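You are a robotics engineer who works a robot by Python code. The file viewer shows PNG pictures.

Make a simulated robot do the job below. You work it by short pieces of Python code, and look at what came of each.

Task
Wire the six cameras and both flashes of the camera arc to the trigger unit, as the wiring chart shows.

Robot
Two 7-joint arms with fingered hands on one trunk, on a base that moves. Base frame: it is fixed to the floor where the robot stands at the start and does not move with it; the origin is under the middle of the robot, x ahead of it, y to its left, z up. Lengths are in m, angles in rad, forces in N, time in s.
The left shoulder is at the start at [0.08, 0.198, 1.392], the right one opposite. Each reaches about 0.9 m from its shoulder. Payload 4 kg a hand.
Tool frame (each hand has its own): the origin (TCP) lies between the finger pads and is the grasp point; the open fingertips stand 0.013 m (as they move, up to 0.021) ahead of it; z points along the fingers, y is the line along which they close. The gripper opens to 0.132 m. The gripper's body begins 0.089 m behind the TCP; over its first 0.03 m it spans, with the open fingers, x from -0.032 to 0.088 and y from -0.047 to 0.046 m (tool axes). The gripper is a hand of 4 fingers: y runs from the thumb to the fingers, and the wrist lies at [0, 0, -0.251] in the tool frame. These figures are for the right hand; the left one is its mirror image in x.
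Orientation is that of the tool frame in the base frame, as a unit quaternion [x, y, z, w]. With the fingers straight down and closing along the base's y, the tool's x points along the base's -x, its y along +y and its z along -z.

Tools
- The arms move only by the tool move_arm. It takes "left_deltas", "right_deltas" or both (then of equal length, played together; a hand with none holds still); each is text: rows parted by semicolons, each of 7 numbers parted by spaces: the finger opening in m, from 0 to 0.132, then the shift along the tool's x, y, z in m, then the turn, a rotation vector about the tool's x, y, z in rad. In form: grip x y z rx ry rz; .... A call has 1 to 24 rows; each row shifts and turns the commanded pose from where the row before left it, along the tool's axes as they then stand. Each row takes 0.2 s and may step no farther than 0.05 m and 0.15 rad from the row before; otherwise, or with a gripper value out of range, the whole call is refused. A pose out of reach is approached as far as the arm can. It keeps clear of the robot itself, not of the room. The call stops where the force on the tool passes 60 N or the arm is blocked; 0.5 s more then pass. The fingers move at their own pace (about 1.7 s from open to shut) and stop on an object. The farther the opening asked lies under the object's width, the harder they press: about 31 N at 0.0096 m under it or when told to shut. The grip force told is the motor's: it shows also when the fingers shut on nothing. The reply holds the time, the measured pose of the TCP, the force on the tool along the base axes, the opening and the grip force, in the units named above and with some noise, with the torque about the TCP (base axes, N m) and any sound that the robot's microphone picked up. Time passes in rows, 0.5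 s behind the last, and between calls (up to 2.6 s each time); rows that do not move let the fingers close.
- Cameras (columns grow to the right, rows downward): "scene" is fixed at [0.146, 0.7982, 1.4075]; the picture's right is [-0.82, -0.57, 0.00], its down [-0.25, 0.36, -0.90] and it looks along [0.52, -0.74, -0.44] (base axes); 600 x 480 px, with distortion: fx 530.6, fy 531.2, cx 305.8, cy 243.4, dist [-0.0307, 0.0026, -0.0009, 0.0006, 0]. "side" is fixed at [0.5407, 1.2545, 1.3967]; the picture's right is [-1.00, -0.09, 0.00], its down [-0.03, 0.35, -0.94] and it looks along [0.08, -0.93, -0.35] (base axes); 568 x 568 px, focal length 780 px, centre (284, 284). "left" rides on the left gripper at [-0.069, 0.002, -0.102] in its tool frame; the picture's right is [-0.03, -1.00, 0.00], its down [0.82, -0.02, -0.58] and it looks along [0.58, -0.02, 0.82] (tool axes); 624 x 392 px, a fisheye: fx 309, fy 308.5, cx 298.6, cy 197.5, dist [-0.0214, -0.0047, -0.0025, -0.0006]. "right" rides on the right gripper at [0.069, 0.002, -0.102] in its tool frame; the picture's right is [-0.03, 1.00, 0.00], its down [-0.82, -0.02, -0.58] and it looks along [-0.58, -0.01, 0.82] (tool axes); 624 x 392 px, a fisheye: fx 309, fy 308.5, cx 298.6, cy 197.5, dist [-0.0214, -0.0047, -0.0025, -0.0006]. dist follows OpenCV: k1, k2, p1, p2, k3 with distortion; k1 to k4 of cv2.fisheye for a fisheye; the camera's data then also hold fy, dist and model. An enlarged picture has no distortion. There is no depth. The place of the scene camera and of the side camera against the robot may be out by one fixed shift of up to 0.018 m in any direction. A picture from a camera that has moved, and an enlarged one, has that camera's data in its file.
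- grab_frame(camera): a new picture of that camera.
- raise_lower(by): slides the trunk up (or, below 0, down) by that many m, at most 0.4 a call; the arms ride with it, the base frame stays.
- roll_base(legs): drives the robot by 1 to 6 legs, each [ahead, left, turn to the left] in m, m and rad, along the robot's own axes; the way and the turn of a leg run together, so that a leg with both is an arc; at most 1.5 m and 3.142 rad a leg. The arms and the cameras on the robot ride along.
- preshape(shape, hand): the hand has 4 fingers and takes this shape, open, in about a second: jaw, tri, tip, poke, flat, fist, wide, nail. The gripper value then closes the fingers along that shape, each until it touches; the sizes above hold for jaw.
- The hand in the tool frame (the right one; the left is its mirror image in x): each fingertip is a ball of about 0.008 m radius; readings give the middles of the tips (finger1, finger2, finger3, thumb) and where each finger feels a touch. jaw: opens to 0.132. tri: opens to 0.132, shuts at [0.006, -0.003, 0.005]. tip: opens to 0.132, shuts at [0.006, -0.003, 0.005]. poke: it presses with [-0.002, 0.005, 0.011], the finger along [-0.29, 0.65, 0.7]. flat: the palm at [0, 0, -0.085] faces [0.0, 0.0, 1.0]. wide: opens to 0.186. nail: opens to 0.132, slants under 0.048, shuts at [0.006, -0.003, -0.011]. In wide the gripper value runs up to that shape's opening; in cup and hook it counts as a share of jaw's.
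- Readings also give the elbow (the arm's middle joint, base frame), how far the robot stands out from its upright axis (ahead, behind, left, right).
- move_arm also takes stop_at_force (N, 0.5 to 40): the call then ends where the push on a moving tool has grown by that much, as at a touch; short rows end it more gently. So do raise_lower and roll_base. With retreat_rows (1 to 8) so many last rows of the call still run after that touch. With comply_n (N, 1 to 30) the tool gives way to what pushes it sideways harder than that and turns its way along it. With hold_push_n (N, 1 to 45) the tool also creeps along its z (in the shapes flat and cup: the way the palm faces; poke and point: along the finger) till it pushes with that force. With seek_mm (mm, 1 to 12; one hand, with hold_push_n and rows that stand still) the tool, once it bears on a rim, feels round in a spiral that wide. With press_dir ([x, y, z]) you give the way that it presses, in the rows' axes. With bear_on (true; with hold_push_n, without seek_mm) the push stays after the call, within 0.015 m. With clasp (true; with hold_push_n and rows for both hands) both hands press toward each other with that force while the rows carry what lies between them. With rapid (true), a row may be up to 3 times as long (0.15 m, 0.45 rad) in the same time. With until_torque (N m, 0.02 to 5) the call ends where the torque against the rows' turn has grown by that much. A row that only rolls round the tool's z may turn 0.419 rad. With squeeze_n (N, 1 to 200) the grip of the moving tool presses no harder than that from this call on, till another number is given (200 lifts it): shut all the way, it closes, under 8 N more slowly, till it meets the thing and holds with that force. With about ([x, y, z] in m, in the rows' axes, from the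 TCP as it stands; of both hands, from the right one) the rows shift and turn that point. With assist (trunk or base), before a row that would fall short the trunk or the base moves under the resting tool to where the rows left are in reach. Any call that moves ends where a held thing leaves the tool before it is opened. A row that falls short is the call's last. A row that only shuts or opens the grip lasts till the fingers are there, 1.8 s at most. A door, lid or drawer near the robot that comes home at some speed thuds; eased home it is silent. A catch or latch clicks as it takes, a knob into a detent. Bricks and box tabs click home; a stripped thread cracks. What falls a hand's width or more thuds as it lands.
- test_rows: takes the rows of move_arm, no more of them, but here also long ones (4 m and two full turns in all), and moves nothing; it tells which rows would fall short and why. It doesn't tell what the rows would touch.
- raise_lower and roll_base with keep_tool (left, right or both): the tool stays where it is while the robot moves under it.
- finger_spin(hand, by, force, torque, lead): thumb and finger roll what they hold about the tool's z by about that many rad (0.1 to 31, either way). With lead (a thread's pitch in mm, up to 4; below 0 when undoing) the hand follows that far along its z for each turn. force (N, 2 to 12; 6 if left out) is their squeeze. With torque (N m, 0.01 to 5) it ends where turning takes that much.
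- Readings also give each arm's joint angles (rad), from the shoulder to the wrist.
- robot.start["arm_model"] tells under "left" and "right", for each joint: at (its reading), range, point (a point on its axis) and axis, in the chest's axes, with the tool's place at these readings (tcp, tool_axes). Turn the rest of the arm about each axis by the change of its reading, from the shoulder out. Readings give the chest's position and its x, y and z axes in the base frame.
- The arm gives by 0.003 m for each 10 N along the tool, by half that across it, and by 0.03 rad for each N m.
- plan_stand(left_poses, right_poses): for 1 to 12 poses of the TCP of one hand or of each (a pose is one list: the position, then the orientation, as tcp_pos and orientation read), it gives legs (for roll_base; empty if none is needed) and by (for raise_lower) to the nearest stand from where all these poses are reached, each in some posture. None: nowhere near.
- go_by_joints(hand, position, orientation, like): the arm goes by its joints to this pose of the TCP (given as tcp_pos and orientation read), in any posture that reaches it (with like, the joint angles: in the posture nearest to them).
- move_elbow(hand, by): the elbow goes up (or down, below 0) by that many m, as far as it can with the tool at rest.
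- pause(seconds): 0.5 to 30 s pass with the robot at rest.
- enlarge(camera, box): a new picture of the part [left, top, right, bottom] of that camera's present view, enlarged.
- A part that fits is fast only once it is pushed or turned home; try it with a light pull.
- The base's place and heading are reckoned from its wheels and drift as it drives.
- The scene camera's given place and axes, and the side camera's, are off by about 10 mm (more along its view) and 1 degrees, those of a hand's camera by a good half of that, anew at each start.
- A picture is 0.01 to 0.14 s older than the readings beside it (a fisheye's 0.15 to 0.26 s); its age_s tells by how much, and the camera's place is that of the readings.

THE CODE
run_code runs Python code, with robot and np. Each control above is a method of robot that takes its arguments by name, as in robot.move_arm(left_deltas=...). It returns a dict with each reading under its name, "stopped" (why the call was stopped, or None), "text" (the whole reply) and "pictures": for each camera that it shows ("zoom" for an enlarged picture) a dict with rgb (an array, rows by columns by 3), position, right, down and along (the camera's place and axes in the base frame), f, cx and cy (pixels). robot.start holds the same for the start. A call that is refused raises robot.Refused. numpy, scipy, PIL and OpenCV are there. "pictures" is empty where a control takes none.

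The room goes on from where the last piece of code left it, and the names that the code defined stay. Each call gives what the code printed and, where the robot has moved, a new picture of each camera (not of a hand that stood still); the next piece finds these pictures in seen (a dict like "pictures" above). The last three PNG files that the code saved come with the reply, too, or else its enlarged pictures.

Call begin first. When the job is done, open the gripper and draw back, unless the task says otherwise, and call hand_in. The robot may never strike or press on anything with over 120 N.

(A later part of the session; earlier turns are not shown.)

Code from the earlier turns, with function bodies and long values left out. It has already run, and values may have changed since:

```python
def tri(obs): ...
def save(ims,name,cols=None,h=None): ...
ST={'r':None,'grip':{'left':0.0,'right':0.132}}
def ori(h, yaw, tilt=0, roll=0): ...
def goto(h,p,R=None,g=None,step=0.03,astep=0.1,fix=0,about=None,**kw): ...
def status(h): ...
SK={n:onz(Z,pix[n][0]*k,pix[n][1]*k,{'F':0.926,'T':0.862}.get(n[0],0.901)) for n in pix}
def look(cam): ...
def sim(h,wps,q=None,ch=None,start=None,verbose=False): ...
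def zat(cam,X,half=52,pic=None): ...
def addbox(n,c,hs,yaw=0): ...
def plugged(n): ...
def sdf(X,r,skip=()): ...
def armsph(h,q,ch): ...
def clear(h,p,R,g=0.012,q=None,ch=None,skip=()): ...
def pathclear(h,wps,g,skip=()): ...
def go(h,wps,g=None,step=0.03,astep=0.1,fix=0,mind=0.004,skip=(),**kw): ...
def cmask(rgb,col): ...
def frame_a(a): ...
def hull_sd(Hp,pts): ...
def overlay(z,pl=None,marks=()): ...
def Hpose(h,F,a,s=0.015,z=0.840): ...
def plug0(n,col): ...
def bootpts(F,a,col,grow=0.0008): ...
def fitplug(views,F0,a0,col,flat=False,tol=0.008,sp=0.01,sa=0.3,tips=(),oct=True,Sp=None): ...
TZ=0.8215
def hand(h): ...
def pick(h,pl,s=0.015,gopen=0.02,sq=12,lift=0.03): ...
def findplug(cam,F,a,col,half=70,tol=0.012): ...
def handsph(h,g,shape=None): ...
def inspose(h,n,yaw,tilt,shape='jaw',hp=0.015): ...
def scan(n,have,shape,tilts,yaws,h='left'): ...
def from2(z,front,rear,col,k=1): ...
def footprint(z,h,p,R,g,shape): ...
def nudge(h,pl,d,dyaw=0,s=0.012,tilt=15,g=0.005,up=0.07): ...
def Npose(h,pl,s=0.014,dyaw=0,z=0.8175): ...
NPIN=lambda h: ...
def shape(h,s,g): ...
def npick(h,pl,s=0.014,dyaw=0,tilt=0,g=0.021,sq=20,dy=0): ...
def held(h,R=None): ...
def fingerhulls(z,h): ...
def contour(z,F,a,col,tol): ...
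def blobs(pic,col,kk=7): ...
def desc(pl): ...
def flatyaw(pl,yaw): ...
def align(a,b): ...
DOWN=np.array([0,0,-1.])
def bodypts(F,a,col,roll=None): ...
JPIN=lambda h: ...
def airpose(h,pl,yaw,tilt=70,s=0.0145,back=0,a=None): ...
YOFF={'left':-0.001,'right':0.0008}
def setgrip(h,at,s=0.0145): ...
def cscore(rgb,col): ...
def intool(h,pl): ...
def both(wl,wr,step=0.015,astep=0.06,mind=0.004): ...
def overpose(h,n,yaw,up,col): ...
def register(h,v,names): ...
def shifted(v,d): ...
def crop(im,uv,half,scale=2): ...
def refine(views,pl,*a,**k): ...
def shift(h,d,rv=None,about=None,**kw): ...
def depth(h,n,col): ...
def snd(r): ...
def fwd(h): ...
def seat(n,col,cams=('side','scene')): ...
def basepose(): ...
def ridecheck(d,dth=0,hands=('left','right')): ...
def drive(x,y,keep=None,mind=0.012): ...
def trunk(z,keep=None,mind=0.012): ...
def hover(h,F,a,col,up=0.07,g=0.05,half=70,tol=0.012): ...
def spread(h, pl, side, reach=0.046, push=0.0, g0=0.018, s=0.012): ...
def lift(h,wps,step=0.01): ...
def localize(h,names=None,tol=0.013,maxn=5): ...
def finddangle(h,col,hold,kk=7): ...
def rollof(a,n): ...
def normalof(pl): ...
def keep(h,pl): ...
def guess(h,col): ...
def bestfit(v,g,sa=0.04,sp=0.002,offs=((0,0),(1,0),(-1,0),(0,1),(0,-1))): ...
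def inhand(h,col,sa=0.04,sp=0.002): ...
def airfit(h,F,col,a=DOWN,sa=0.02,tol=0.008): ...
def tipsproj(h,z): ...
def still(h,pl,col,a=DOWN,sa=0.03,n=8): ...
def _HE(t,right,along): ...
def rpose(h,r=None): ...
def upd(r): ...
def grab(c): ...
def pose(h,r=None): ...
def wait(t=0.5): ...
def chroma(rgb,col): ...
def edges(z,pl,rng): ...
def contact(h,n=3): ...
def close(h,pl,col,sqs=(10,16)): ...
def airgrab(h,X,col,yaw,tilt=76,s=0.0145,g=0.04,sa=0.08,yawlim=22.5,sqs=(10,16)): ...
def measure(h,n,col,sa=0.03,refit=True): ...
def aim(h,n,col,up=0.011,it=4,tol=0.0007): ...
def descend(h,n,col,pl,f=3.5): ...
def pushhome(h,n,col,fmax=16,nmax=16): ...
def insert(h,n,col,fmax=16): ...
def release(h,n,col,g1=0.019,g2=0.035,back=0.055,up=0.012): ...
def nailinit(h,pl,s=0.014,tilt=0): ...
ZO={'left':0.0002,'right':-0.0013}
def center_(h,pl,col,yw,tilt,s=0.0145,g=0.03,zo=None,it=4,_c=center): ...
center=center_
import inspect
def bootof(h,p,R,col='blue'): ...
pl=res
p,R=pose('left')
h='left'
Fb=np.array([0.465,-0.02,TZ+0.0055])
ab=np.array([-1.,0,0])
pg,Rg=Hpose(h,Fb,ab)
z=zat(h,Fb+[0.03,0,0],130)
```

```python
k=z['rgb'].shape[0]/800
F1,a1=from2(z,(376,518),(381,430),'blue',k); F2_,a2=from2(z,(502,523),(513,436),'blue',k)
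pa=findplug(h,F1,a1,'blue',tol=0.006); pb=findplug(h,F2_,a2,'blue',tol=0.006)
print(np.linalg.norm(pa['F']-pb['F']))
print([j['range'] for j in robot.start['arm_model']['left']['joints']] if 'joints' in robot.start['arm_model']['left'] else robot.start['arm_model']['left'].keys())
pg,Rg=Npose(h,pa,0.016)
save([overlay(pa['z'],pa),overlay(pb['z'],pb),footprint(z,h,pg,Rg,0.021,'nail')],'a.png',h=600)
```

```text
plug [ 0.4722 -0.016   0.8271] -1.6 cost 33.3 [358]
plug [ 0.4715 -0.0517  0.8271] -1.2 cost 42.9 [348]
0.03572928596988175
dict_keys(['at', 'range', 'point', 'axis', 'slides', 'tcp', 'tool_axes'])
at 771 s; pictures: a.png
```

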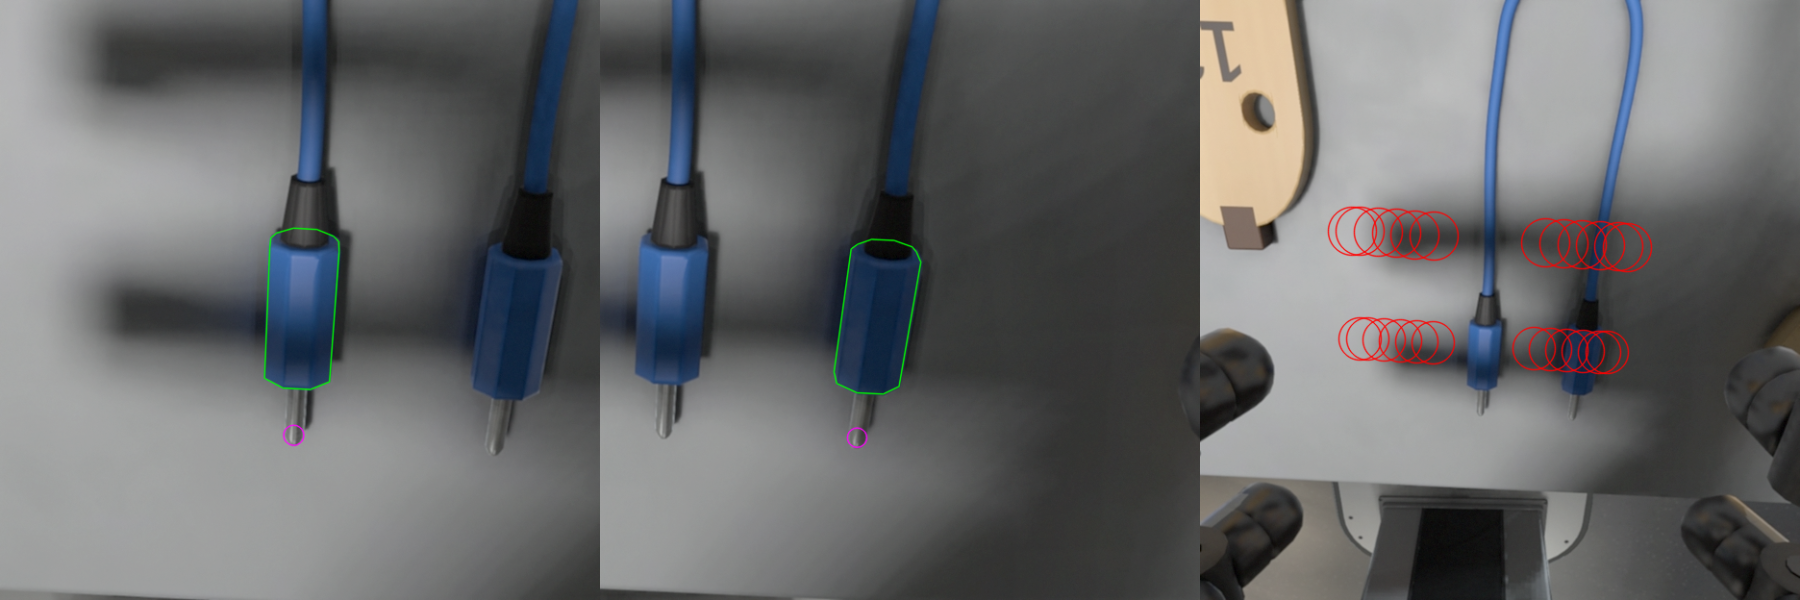

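```python
print(robot.start['arm_model']['left']['range'])
F,a=spread(h,pa,np.array([0,-1.,0]),reach=0.048)
pa=hover(h,F,a,'blue',up=0.06,g=0.09,half=120,tol=0.006)
pg,Rg=Npose(h,pa,0.016)
save([overlay(pa['z'],pa),footprint(pa['z'],h,pg,Rg,0.021,'nail')],'a.png',h=700)
```

```text
[[-1.8675, 1.8675], [-1.15192, 2.16421], [-0.45379, 1.65806], [0.03491, 2.56563], [-2.86234, 2.86234], [-2.86234, 2.86234], [-3.00197, 3.00197]]
at [ 0.001   0.0003 -0.0002]
STOPPED stopped in row 10 (left hand): the force on the tool changed by as much as was asked; the commanded pose now lies on the row's line, as far along as the tool got
touch z 0.8343824748493617
left w 0.0487 f 0.0 tips [[0.0174, 0.0325, 0.0051], [0.0184, -0.0323, 0.0048]] touch None F [-0.2, 0.4, 0.1]
off target left [0.0042 0.0036]
plug [ 0.4726 -0.0148  0.8271] -1.5 cost 28.2 [200]
at 783 s; pictures: scene, left, side, a.png
```

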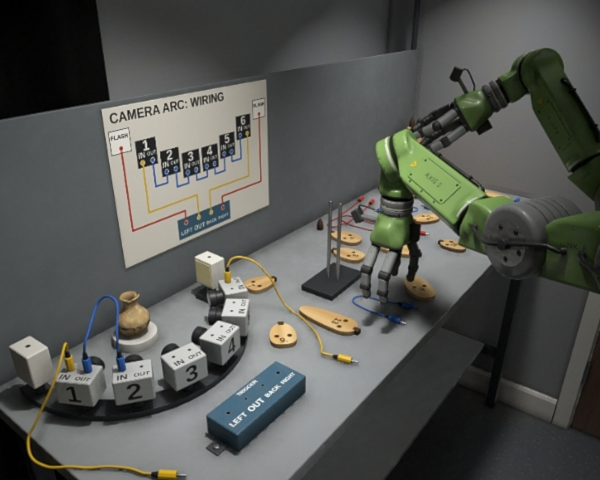

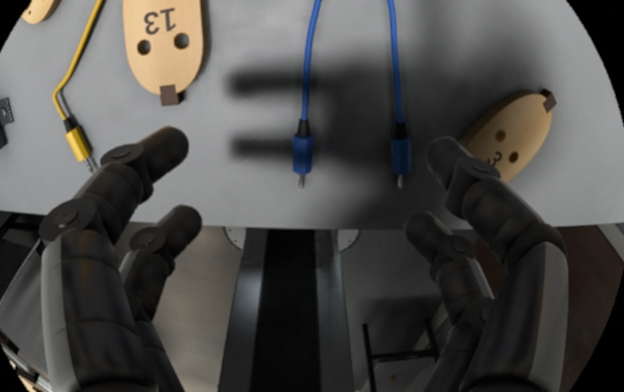

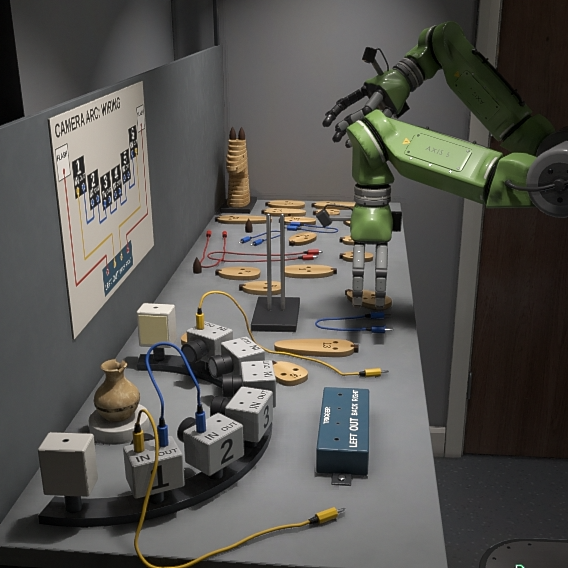

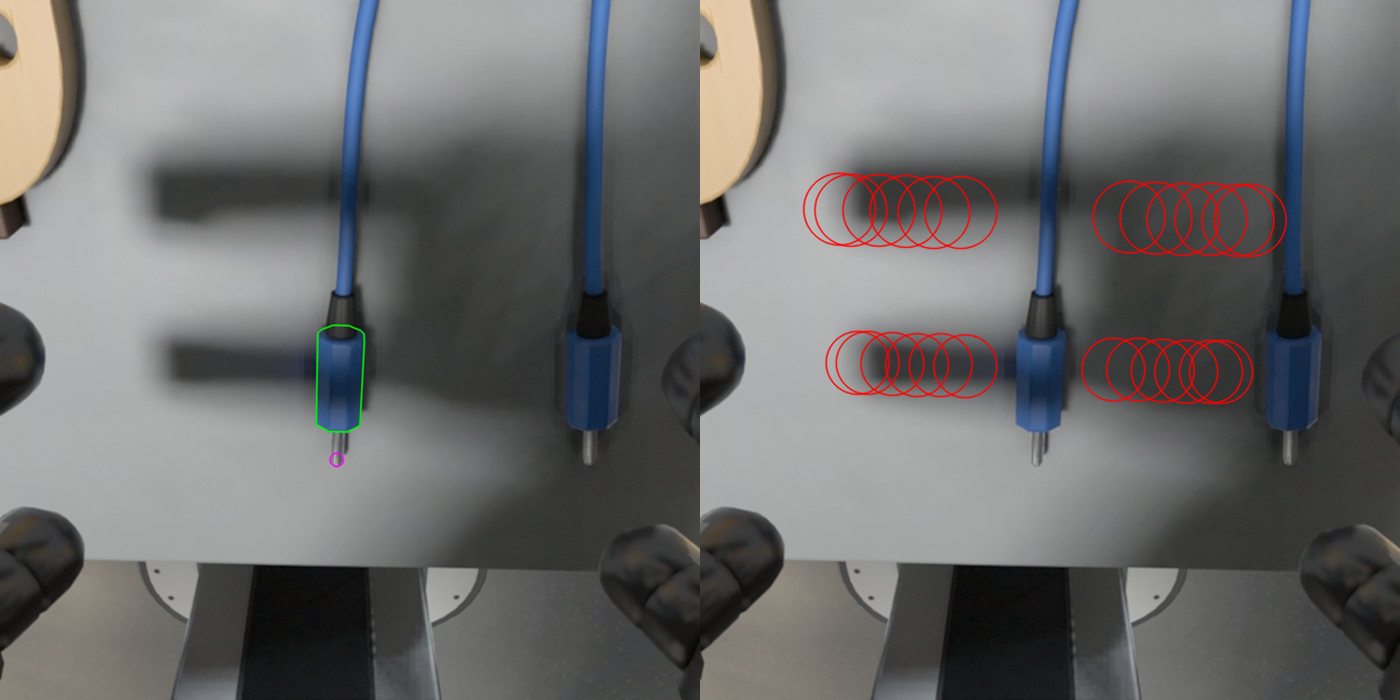

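```python
status(h)
if ST['r']['left_joint angles'][6]>2.93:
    p,R=pose(h); 
    drive(0.021,-0.04,keep='left'); status(h)
    pa=findplug(h,pa['F'],pa['a'],'blue',tol=0.008)
npick(h,pa,s=0.0155)
print(held(h))
img=nailinit(h,pa,0.0155)
save([img],'a.png',h=600)
```

```text
left p [0.4993, -0.018, 0.901] q [-0.532, -0.082, 1.21, 0.632, 0.77, -2.189, 2.833] F [0.1, -1.3, -0.2] w 0.0861 0.0 elbow [0.2341, 0.1349, 1.1325] chest [0.0231, 0.0141, 1.3376]
at [ 0.5084 -0.0166  0.8249] want [ 0.5061 -0.0157  0.8175]
down [ 0.5086 -0.0166  0.8168] [-0.8, -0.8, 5.3] [[-0.0182, 0.0156, -0.0026], [0.0192, 0.0176, -0.0026], [0.0194, -0.0152, -0.0025], [-0.0167, -0.0158, -0.0033]]
left w 0.0024 f 4.6 tips [[0.0181, 0.0116, -0.0112], [0.0174, -0.0126, -0.0111]] touch [[-0.0178, 0.0068, -0.0025], [0.0191, 0.0066, -0.0112], [0.018, -0.0057, -0.0107], [-0.0155, -0.0057, -0.0027]] F [-0.14, -0.16, 4.03]
left w 0.002 f 4.9 tips [[0.0181, 0.0116, -0.0112], [0.0174, -0.0126, -0.0111]] touch [None, [0.0193, 0.0053, -0.0107], [0.0176, -0.0057, -0.0112], None] F [0.0, 0.2, 0.5]
left w 0.0006 f 19.6 tips [[0.018, 0.0112, -0.0118], [0.0176, -0.0109, -0.0118]] touch [None, [0.0175, 0.0055, -0.0116], [0.0184, -0.0058, -0.0122], None] F [-0.23, -0.11, -0.23]
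True
left F [ 0.4715 -0.016   0.8524] tilt 93.0 a [-0.998  0.037  0.053] roll 0 cost 10.3 [98] | s 19.1 off [ 0.  -0.1  0.6] at [ 0.998  0.018 -0.053]
   good 94
at 797 s; pictures: scene, left, side, a.png
```

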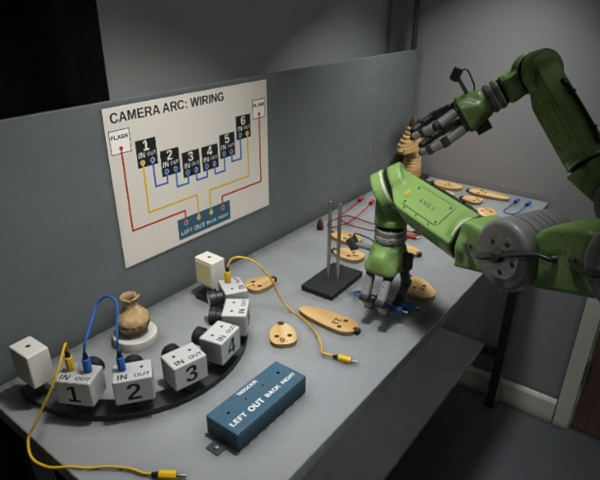

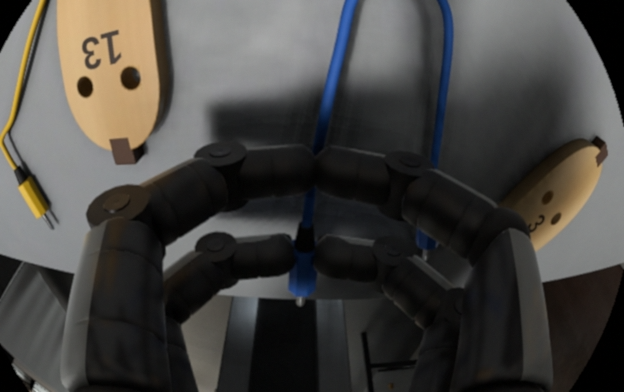

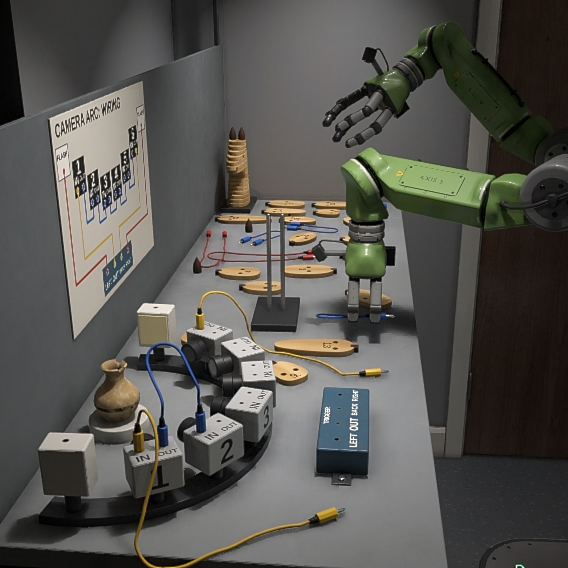

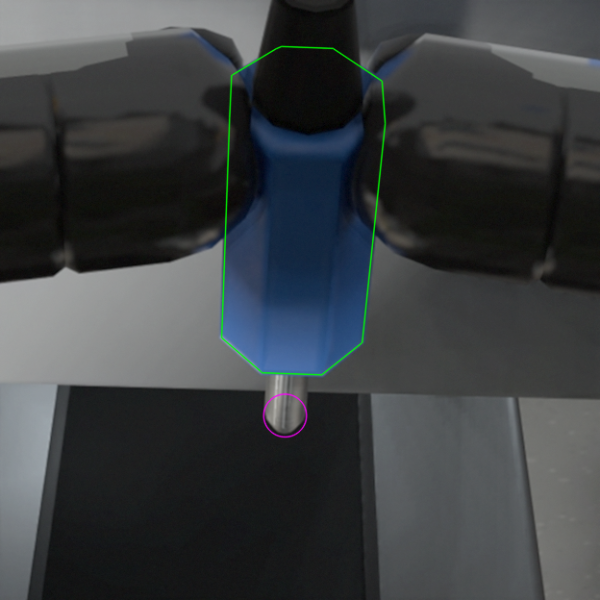

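```python
p,R=pose(h)
wps=[(np.array([0.52,-0.015,0.93]),R),(np.array([0.54,0.0,1.02]),ori(h,-20,15)),(np.array([0.56,0.04,1.10]),ori(h,-40,30)),(np.array([0.57,0.06,1.17]),ori(h,-50,42))]
print(sim(h,wps,verbose=True)[:2])
lift(h,wps,step=0.012)
status(h)
save([zat('side',[0.57,0.04,1.05],110)],'a.png',h=600)
```

```text
0.0 [-0.51  0.02  1.28  0.47  0.78 -2.21  2.83]
   0.0 [-0.48 -0.19  1.46  0.78  0.77 -2.24  2.48]
   0.0 [-0.26 -0.27  1.46  1.1   1.05 -2.27  2.05]
   0.0 [-0.08 -0.21  1.47  1.16  1.36 -2.3   1.89]
(np.float64(0.0), np.float64(0.11))
left w 0.0 f 20.3 tips [[0.018, 0.0112, -0.0118], [0.0176, -0.0109, -0.0118]] touch [None, [0.0179, 0.0062, -0.0118], [0.0178, -0.0066, -0.0122], None] F [0.0, 0.5, -0.4]
left p [0.5657, 0.0589, 1.1707] q [-0.082, -0.269, 1.571, 1.101, 1.342, -2.281, 1.871] F [0.0, 0.5, -0.4] w 0.0 20.3 elbow [0.225, 0.2051, 1.1589] chest [0.0224, 0.0145, 1.3284]
at 806 s; pictures: scene, left, side, a.png
```

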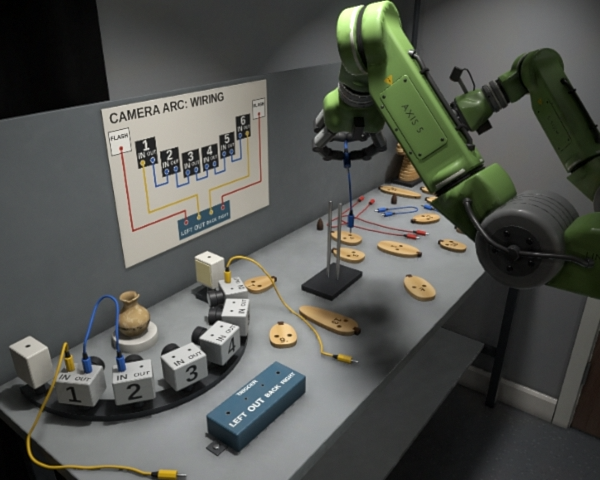

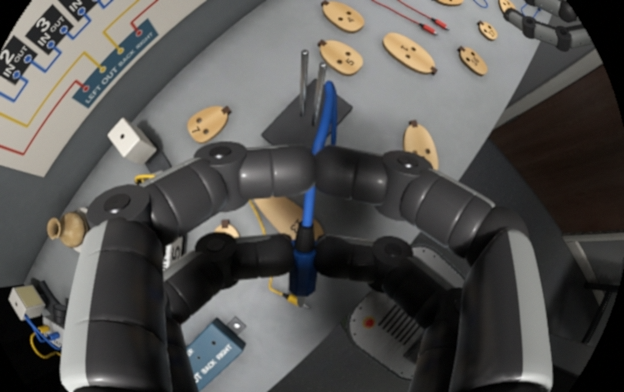

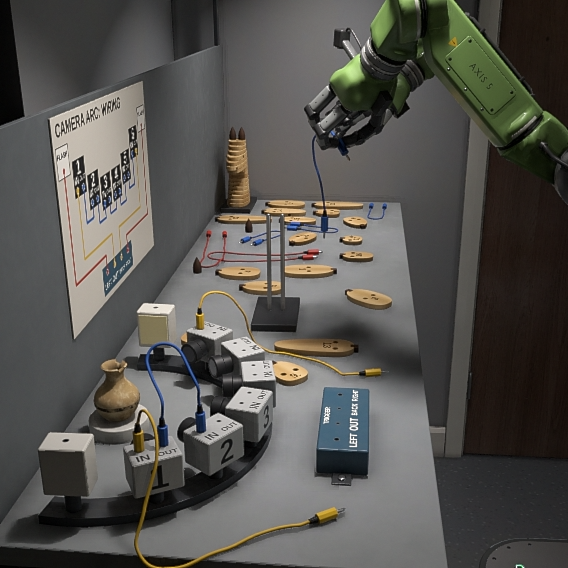

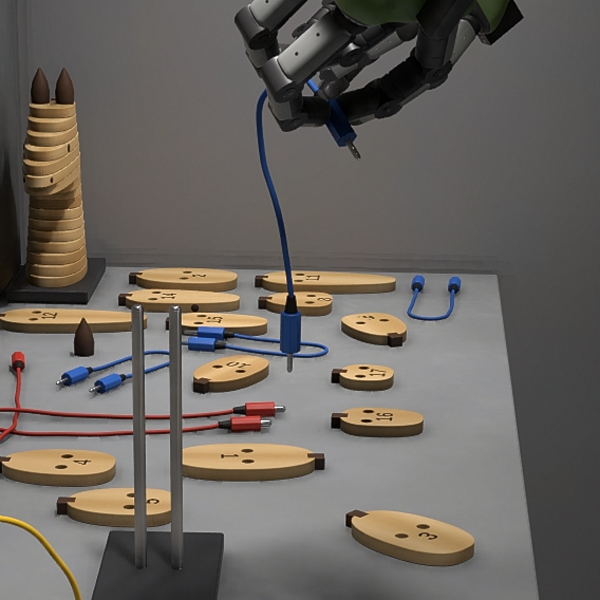

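```python
drive(0.023,0.27)
wait(1.5)
hand('left')
p,R=pose('left')
X=finddangle('left','blue',p+[0.02,-0.03,-0.17])
print(X)
status('right')
```

```text
base [0.0219, 0.2772, 0.028] None
left w 0.0 f 20.1 tips [[0.018, 0.0112, -0.0118], [0.0176, -0.0109, -0.0118]] touch [None, [0.0178, 0.0062, -0.011], [0.0187, -0.0074, -0.0115], None] F [-0.04, 0.1, -0.25]
dangle (np.float64(0.115), array([0.567, 0.321, 1.109]), array([307.6, 209.3]), 370)
[0.5669 0.3212 1.1089]
right p [0.5592, 0.0392, 1.1309] q [0.469, -0.6, 1.365, 1.56, 1.325, -1.937, 1.592] F [0.3, -0.6, -0.2] w 0.0389 0.2 elbow [0.1476, 0.0563, 1.0955] chest [0.0241, 0.272, 1.3296]
at 810 s; pictures: scene, right, left, side
```

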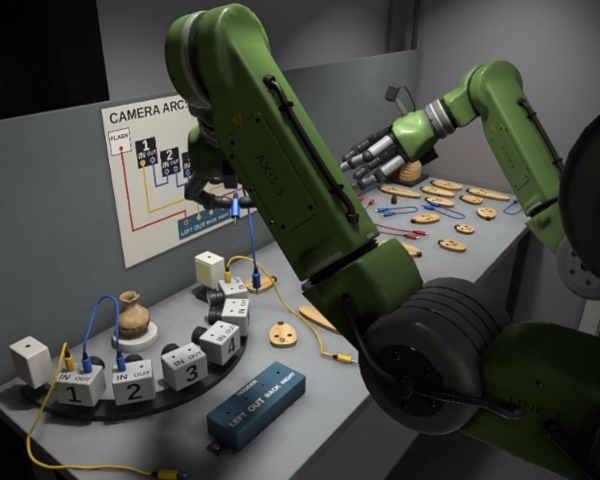

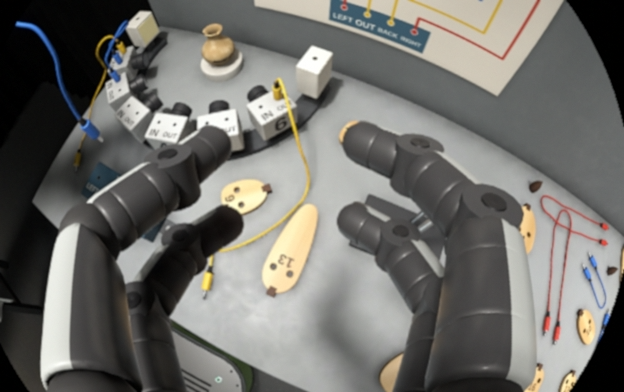

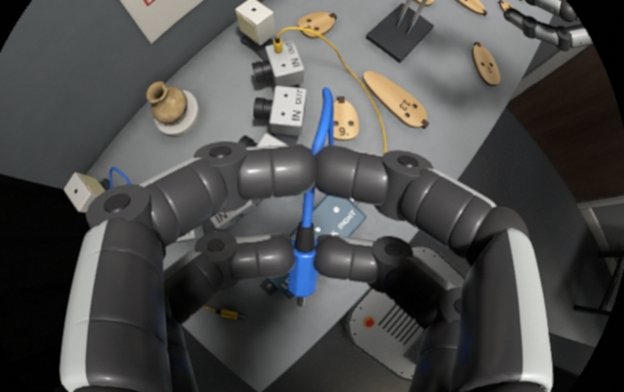

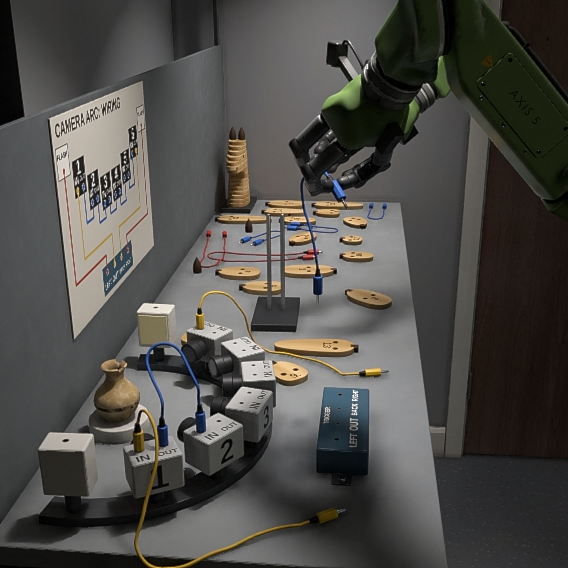

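```python
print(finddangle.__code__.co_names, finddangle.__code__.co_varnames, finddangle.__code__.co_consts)
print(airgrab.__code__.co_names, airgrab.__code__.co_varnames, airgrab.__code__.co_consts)
vs,vc,vr=look('side'),look('scene'),look('right')
X,res=tri([(vs,318,286),(vc,256,281),(vr,91,128)]); print(X,res)
print(tri([(vs,318,286),(vr,91,128)]))
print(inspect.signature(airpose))
```

```text
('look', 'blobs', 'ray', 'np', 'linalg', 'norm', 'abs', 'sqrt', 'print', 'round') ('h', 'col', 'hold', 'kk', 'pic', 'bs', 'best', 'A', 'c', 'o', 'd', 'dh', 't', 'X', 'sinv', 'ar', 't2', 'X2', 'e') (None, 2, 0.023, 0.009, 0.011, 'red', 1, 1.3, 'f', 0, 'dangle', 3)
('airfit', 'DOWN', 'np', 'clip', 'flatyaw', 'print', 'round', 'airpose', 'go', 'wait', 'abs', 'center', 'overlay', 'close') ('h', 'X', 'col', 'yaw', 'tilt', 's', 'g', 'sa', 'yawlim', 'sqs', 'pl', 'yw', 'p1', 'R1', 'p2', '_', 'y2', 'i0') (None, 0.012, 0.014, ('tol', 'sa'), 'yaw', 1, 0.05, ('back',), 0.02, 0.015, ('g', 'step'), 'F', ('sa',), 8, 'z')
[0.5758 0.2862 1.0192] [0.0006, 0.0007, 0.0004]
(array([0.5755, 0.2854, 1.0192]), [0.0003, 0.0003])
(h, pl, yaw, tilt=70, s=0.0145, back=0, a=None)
at 810 s; pictures: none, as the robot has not moved
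```

```python
h='right'
plx={'F':X+DOWN*0.012,'a':DOWN.copy(),'col':'blue'}
p1,R1=airpose(h,plx,45,76,back=0.07)
print(p1,sim(h,[(np.array([0.53,0.14,1.08]),ori(h,38,66)),(p1,R1)],verbose=True)[:2])
go(h,[(np.array([0.53,0.14,1.08]),ori(h,38,66)),(p1,R1)],g=0.04)
wait(0.5)
pl=airfit(h,X+DOWN*0.012,'blue',sa=0.08,tol=0.014)
print(flatyaw(pl,45))
save([overlay(pl['z'],pl)],'a.png',h=600)
```

```text
0.0 [ 0.34 -0.65  0.93  1.86  1.37 -1.63  1.27]
   0.0 [ 0.08 -0.58  0.62  1.9   1.34 -1.21  0.96]
[0.5259 0.2363 1.0404] (np.float64(0.0), np.float64(0.13))
STOPPED stopped in row 4 (right hand): the arm was blocked (arm near the robot's body); the commanded pose is now the measured one
Traceback (most recent call last):
  File "code105", line 5, in <module>
    go(h,[(np.array([0.53,0.14,1.08]),ori(h,38,66)),(p1,R1)],g=0.04)
    ~~^^^^^^^^^^^^^^^^^^^^^^^^^^^^^^^^^^^^^^^^^^^^^^^^^^^^^^^^^^^^^^
RuntimeError: stopped in row 4 (right hand): the arm was blocked (arm near the robot's body); the commanded pose is now the measured one
at 812 s; pictures: scene, right, side
```

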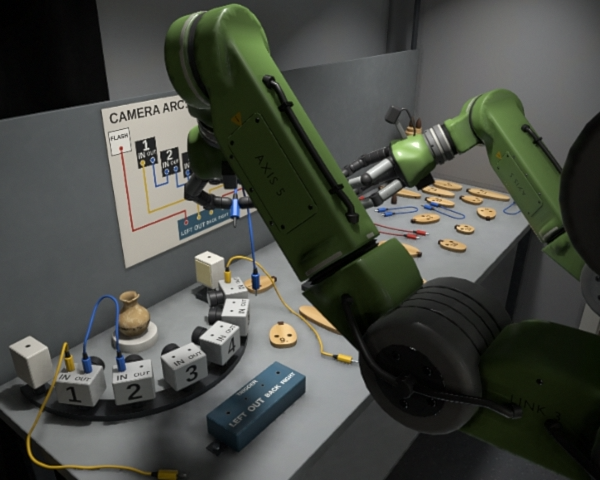

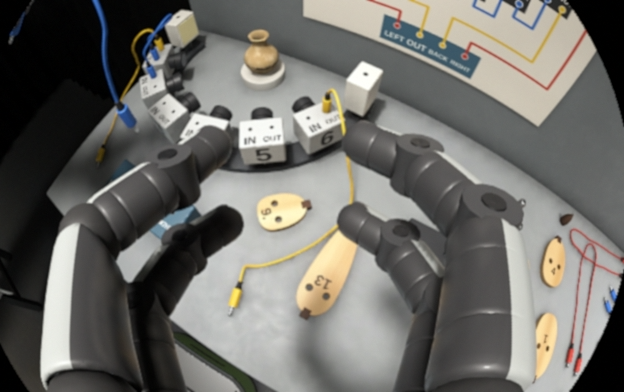

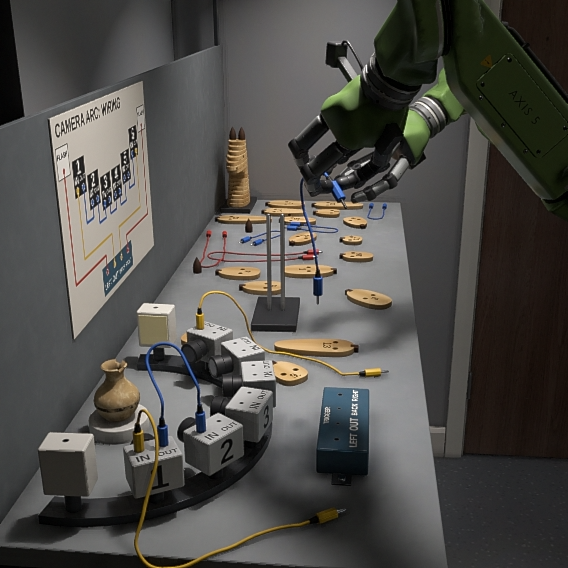

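```python
status('right')
p,R=pose('left')
lift('left',[(p+[0.08,0.02,0.0],R)],step=0.008)
X=X+[0.08,0.02,0]
plx={'F':X+DOWN*0.012,'a':DOWN.copy(),'col':'blue'}
p1,R1=airpose(h,plx,45,76,back=0.07)
wps=[(np.array([0.585,0.13,1.09]),ori(h,35,64)),(p1,R1)]
print(p1,sim(h,wps,verbose=True)[:2])
go(h,wps,g=0.04,step=0.02)
wait(1.0)
X2=finddangle('right','blue',pose('left')[0]+[0.01,-0.035,0]); print(X,X2)
pl=airfit(h,X+DOWN*0.012,'blue',sa=0.08,tol=0.014)
print(flatyaw(pl,45))
save([overlay(pl['z'],pl)],'a.png',h=600)
```

```text
right p [0.5451, 0.0829, 1.1092] q [0.422, -0.73, 1.281, 1.669, 1.323, -1.768, 1.421] F [-0.5, -0.1, -1.1] w 0.0388 0.1 elbow [0.1141, 0.0742, 1.0793] chest [0.0253, 0.2729, 1.331]
left w 0.0 f 20.2 tips [[0.018, 0.0112, -0.0118], [0.0176, -0.0109, -0.0118]] touch [None, [0.0171, 0.0052, -0.012], [0.0185, -0.0057, -0.0121], None] F [0.2, 1.1, -1.1]
   0.0 [ 0.28 -0.52  1.04  1.64  1.26 -1.59  1.33]
   0.0 [ 0.01 -0.36  0.69  1.59  1.27 -1.13  0.96]
[0.6059 0.2563 1.0404] (np.float64(0.0), np.float64(0.1))
off target right [0.0042 0.0033]
dangle (np.float64(0.108), array([0.684, 0.33 , 1.065]), array([291.4,  38.1]), 706)
[0.6558 0.3062 1.0192] [0.6835 0.3297 1.065 ]
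right F [0.6543 0.3083 1.005 ] tilt 0.2 a [-0.003  0.002 -1.   ] roll 24 cost 5.6 [172] | s 18.4 off [16.4 -4.7 65.5] at [-0.97  -0.003  0.243]
65.72934613026169
at 818 s; pictures: scene, right, left, side, a.png
```

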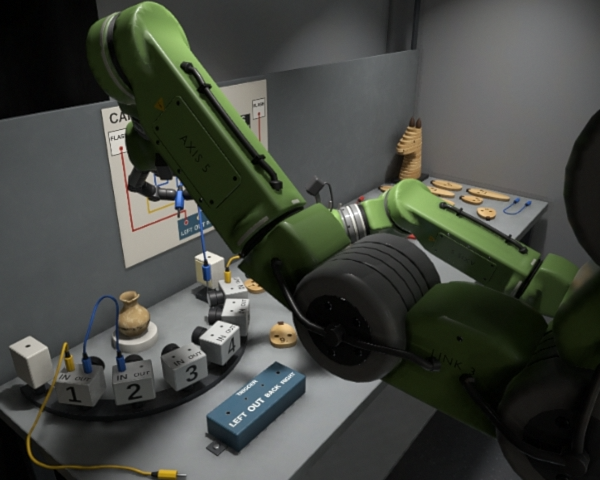

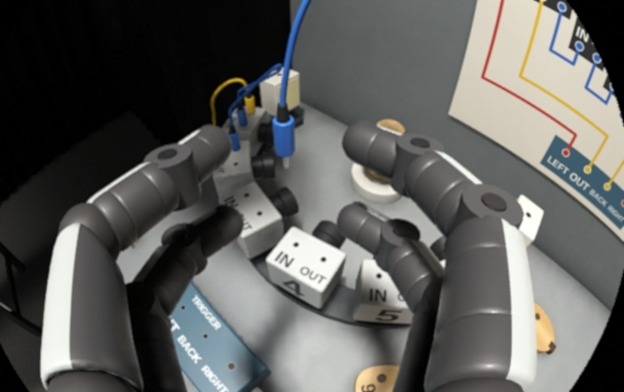

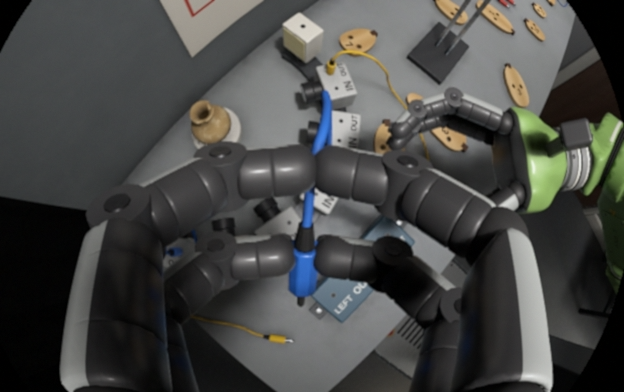

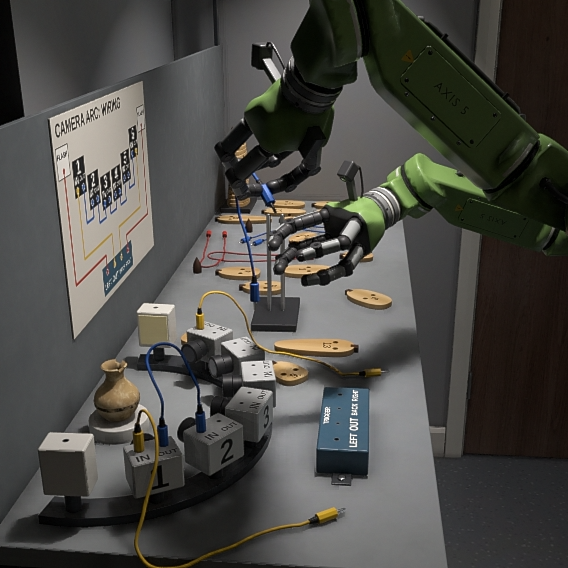

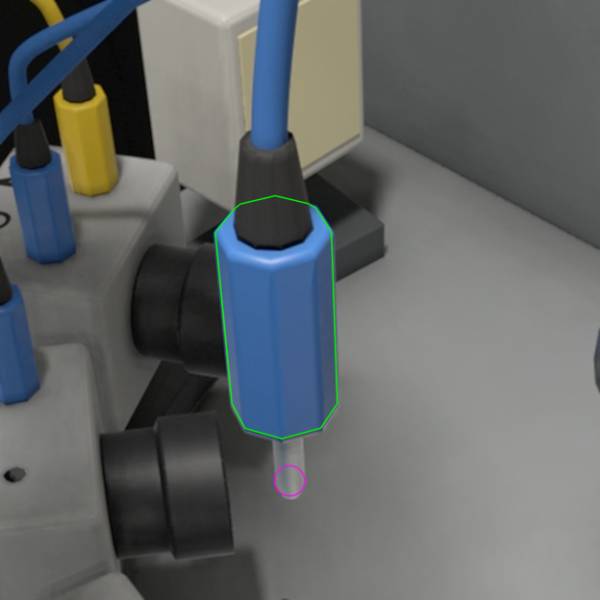

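```python
out=airgrab(h,pl['F']-DOWN*0.012,'blue',58,tilt=75)
print(type(out))
hand(h); hand('left')
pl=inhand(h,'blue'); keep(h,pl)
save([overlay(pl['z'],pl)],'a.png',h=600)
```

```text
right F [0.6543 0.3083 1.0051] tilt 0.2 a [-0.002  0.002 -1.   ] roll 24 cost 5.4 [172] | s 18.4 off [16.5 -4.7 65.5] at [-0.97  -0.003  0.244]
yaw 65.8
right F [0.6502 0.2955 1.0214] tilt 8.1 a [-0.057 -0.128 -0.99 ] roll 26 cost 37.6 [89] | s -3.1 off [0.7 1.9 5.7] at [-0.994  0.005  0.112]
right F [0.6565 0.3077 1.0054] tilt 0.4 a [-0.     0.007 -1.   ] roll 24 cost 19.6 [138] | s 30.5 off [4.2 1.2 9.6] at [-0.916 -0.009  0.401]
right F [0.6554 0.3073 1.0059] tilt 0.4 a [ 0.     0.008 -1.   ] roll 24 cost 18.7 [113] | s 13.5 off [-1.1  0.  -2.6] at [-0.916 -0.009  0.4  ]
right F [0.6553 0.3073 1.0058] tilt 0.5 a [ 0.002  0.008 -1.   ] roll 24 cost 19.3 [114] | s 13.8 off [-1.2  0.4 -2.7] at [-0.916 -0.008  0.401]
right F [0.6553 0.3073 1.0059] tilt 0.5 a [ 0.002  0.008 -1.   ] roll 24 cost 19.7 [113] | s 13.7 off [-1.2  0.4 -2.8] at [-0.916 -0.008  0.401]
Traceback (most recent call last):
  File "code107", line 1, in <module>
    out=airgrab(h,pl['F']-DOWN*0.012,'blue',58,tilt=75)
  File "code83", line 2, in center_
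    def center_(h,pl,col,yw,tilt,s=0.0145,g=0.03,zo=None,it=4,_c=center): return _c(h,pl,col,yw,tilt,s,g,ZO[h] if zo is None else zo,it)
                                                                                 ~~^^^^^^^^^^^^^^^^^^^^^^^^^^^^^^^^^^^^^^^^^^^^^^^^^^^^^
AssertionError: not centred
at 828 s; pictures: scene, right, side, 1418_zoom.png, 1423_zoom.png, 1428_zoom.png
```

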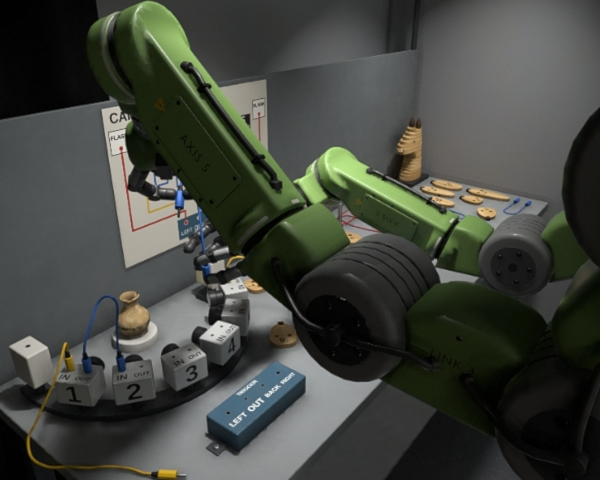

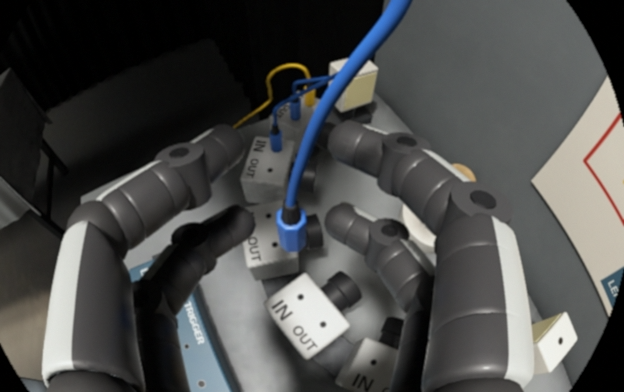

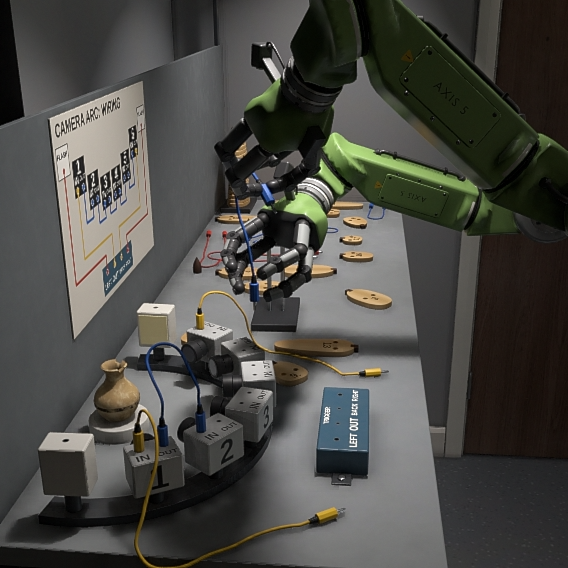

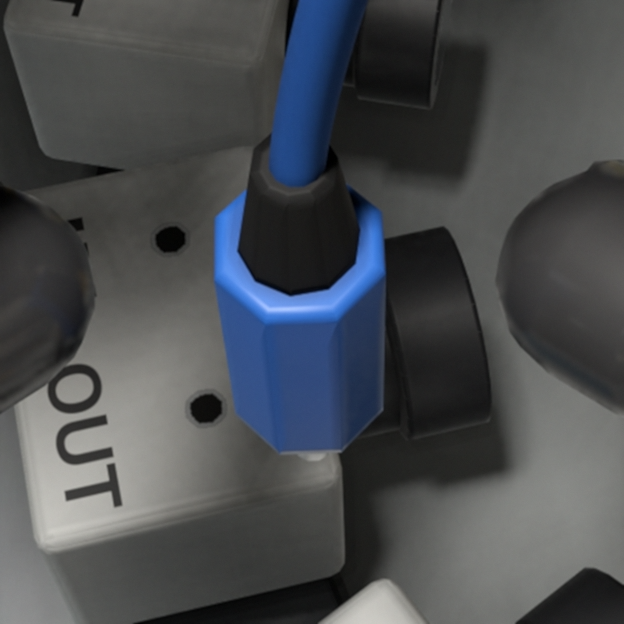

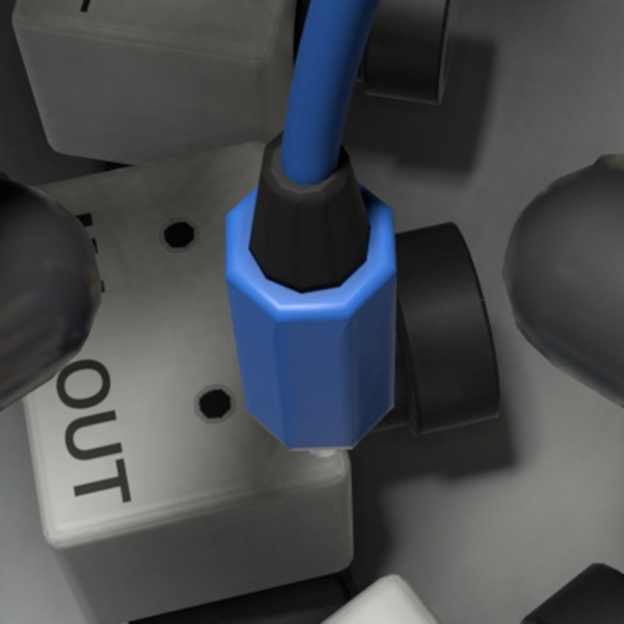

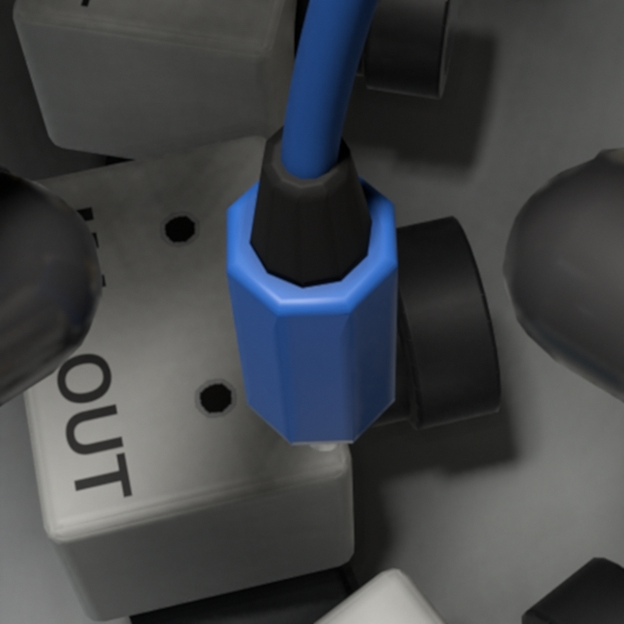

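```python
print(ZO, YOFF, JPIN(h) if callable(JPIN) else JPIN)
c0=center.__defaults__[-1]
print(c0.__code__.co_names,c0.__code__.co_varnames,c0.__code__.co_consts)
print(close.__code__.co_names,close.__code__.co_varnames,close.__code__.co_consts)
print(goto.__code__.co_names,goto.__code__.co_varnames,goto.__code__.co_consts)
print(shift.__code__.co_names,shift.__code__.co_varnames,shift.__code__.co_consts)
pl=airfit(h,np.array([0.6553,0.3073,1.0059]),'blue',sa=0.02)
p1,R1=airpose(h,pl,flatyaw(pl,60),75,back=0.003)
go(h,[(p1,R1)],step=0.006,astep=0.04,fix=1); wait(0.5)
pl=airfit(h,pl['F'],'blue',sa=0.02)
status(h)
save([tipsproj(h,dict(pl['z'],pl=pl))],'a.png',h=600)
```

```text
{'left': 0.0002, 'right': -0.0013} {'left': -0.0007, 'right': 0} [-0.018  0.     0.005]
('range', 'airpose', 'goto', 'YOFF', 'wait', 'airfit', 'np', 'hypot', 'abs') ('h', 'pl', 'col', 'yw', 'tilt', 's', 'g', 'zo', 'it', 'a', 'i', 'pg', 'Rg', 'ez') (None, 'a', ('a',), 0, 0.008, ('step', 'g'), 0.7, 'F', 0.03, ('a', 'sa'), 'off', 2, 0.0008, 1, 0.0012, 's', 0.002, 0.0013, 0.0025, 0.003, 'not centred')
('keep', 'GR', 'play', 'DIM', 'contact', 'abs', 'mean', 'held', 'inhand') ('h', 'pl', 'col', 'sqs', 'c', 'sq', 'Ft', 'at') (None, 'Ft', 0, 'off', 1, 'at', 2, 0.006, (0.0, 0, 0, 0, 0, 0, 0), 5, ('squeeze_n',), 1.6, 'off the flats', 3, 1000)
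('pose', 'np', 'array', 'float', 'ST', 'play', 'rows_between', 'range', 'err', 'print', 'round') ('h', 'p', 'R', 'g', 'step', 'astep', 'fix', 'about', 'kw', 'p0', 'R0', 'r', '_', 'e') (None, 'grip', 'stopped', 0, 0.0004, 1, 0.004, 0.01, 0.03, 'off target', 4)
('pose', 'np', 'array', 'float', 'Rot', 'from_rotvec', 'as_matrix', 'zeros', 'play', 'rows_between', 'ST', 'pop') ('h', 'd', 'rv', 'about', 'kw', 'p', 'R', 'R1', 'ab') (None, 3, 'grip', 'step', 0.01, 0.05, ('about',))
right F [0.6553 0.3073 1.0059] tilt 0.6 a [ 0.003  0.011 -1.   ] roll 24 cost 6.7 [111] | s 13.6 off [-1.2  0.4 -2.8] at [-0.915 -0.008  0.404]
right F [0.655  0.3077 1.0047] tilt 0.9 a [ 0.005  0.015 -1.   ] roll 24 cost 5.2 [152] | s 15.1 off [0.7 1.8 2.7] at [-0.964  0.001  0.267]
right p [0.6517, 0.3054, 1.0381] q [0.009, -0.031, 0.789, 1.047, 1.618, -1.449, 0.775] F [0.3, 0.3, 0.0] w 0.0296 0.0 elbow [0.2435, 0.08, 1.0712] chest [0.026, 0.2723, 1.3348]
at 831 s; pictures: scene, right, side, a.png
```

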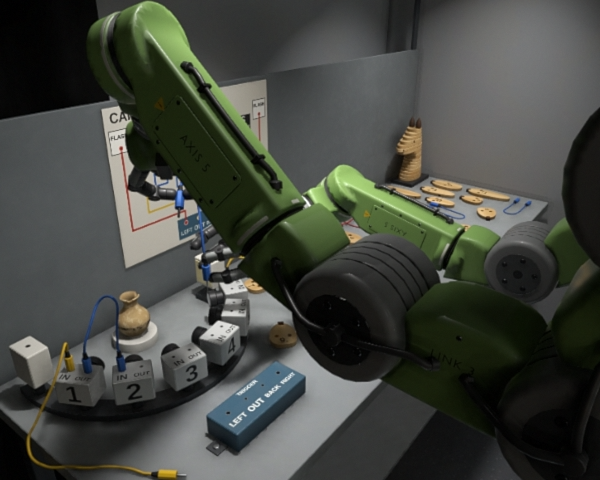

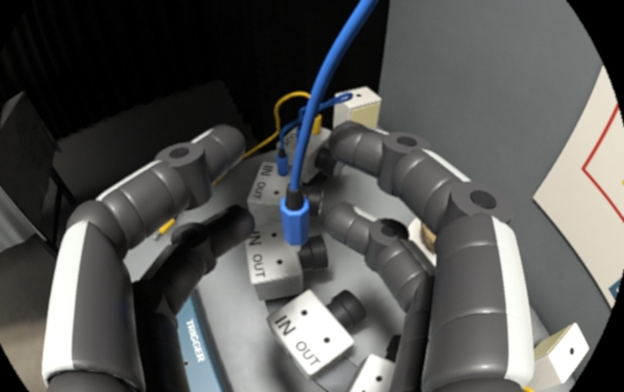

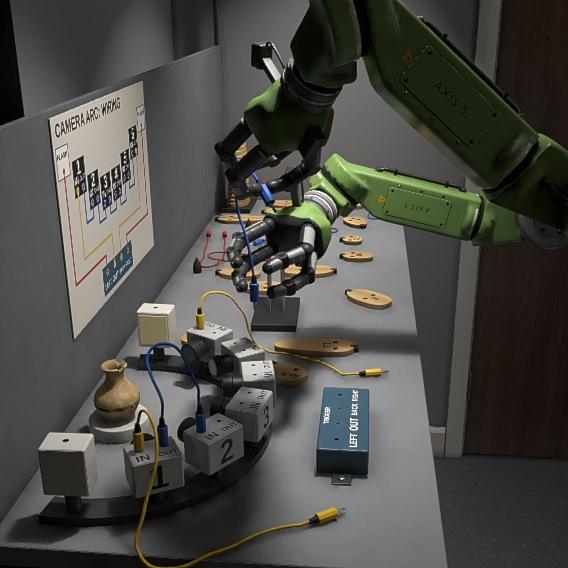

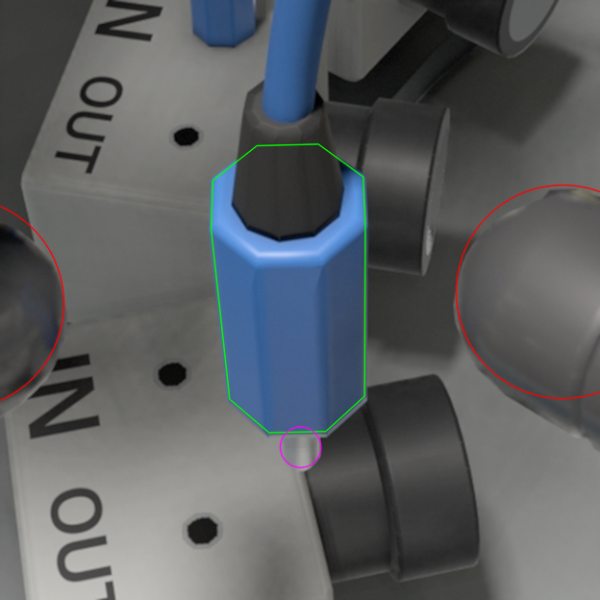

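```python
pl=center(h,pl,'blue',flatyaw(pl,60),75)
i0=tipsproj(h,dict(pl['z'],pl=pl))
out=close(h,pl,'blue')
hand(h); hand('left')
pl=inhand(h,'blue'); keep(h,pl)
save([i0,overlay(pl['z'],pl)],'a.png',h=600)
```

```text
right F [0.6552 0.3077 1.0053] tilt 1.2 a [ 0.001  0.02  -1.   ] roll 24 cost 4.8 [149] | s 13.3 off [-0.3  0.2 -1. ] at [-0.965 -0.004  0.263]
  tips [[-17.7, 10.4, 5.9], [-17.7, -11.7, 6.2]] touch-tip [[-0.5, -5.4, 0.3], [-0.4, 5.7, -0.4]] f 4.9
  tips [[-17.8, 10.2, 5.8], [-17.9, -11.8, 5.8]] touch-tip [[-0.1, -5.1, -0.1], [-0.2, 6.0, 0.2]] f 10.1
  tips [[-18.1, 10.3, 4.4], [-17.8, -11.3, 5.0]] touch-tip [[0.1, -5.1, 0.5], [0.1, 5.2, 0.1]] f 16.2
right F [0.6543 0.3085 1.0051] tilt 3.4 a [ 0.018  0.057 -0.998] roll 23 cost 30.6 [125] | s 13.6 off [-0.3 -0.9 -1.1] at [-0.953 -0.004  0.302]
   good 107
right w 0.0009 f 16.2 tips [[-0.0181, 0.0103, 0.0044], [-0.0178, -0.0113, 0.005]] touch [None, [-0.0175, 0.0053, 0.0051], [-0.0173, -0.0057, 0.0052], None] F [0.14, 0.26, 0.07]
left w 0.0 f 20.0 tips [[0.018, 0.0112, -0.0118], [0.0176, -0.0109, -0.0118]] touch [None, [0.0184, 0.0063, -0.0117], [0.0177, -0.0064, -0.0111], None] F [0.2, -0.23, 0.03]
right F [0.6543 0.3086 1.0051] tilt 3.5 a [ 0.019  0.058 -0.998] roll 23 cost 29.8 [128] | s 13.6 off [-0.4 -0.9 -1.1] at [-0.953 -0.003  0.303]
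   good 108
at 841 s; pictures: scene, right, side, a.png
```

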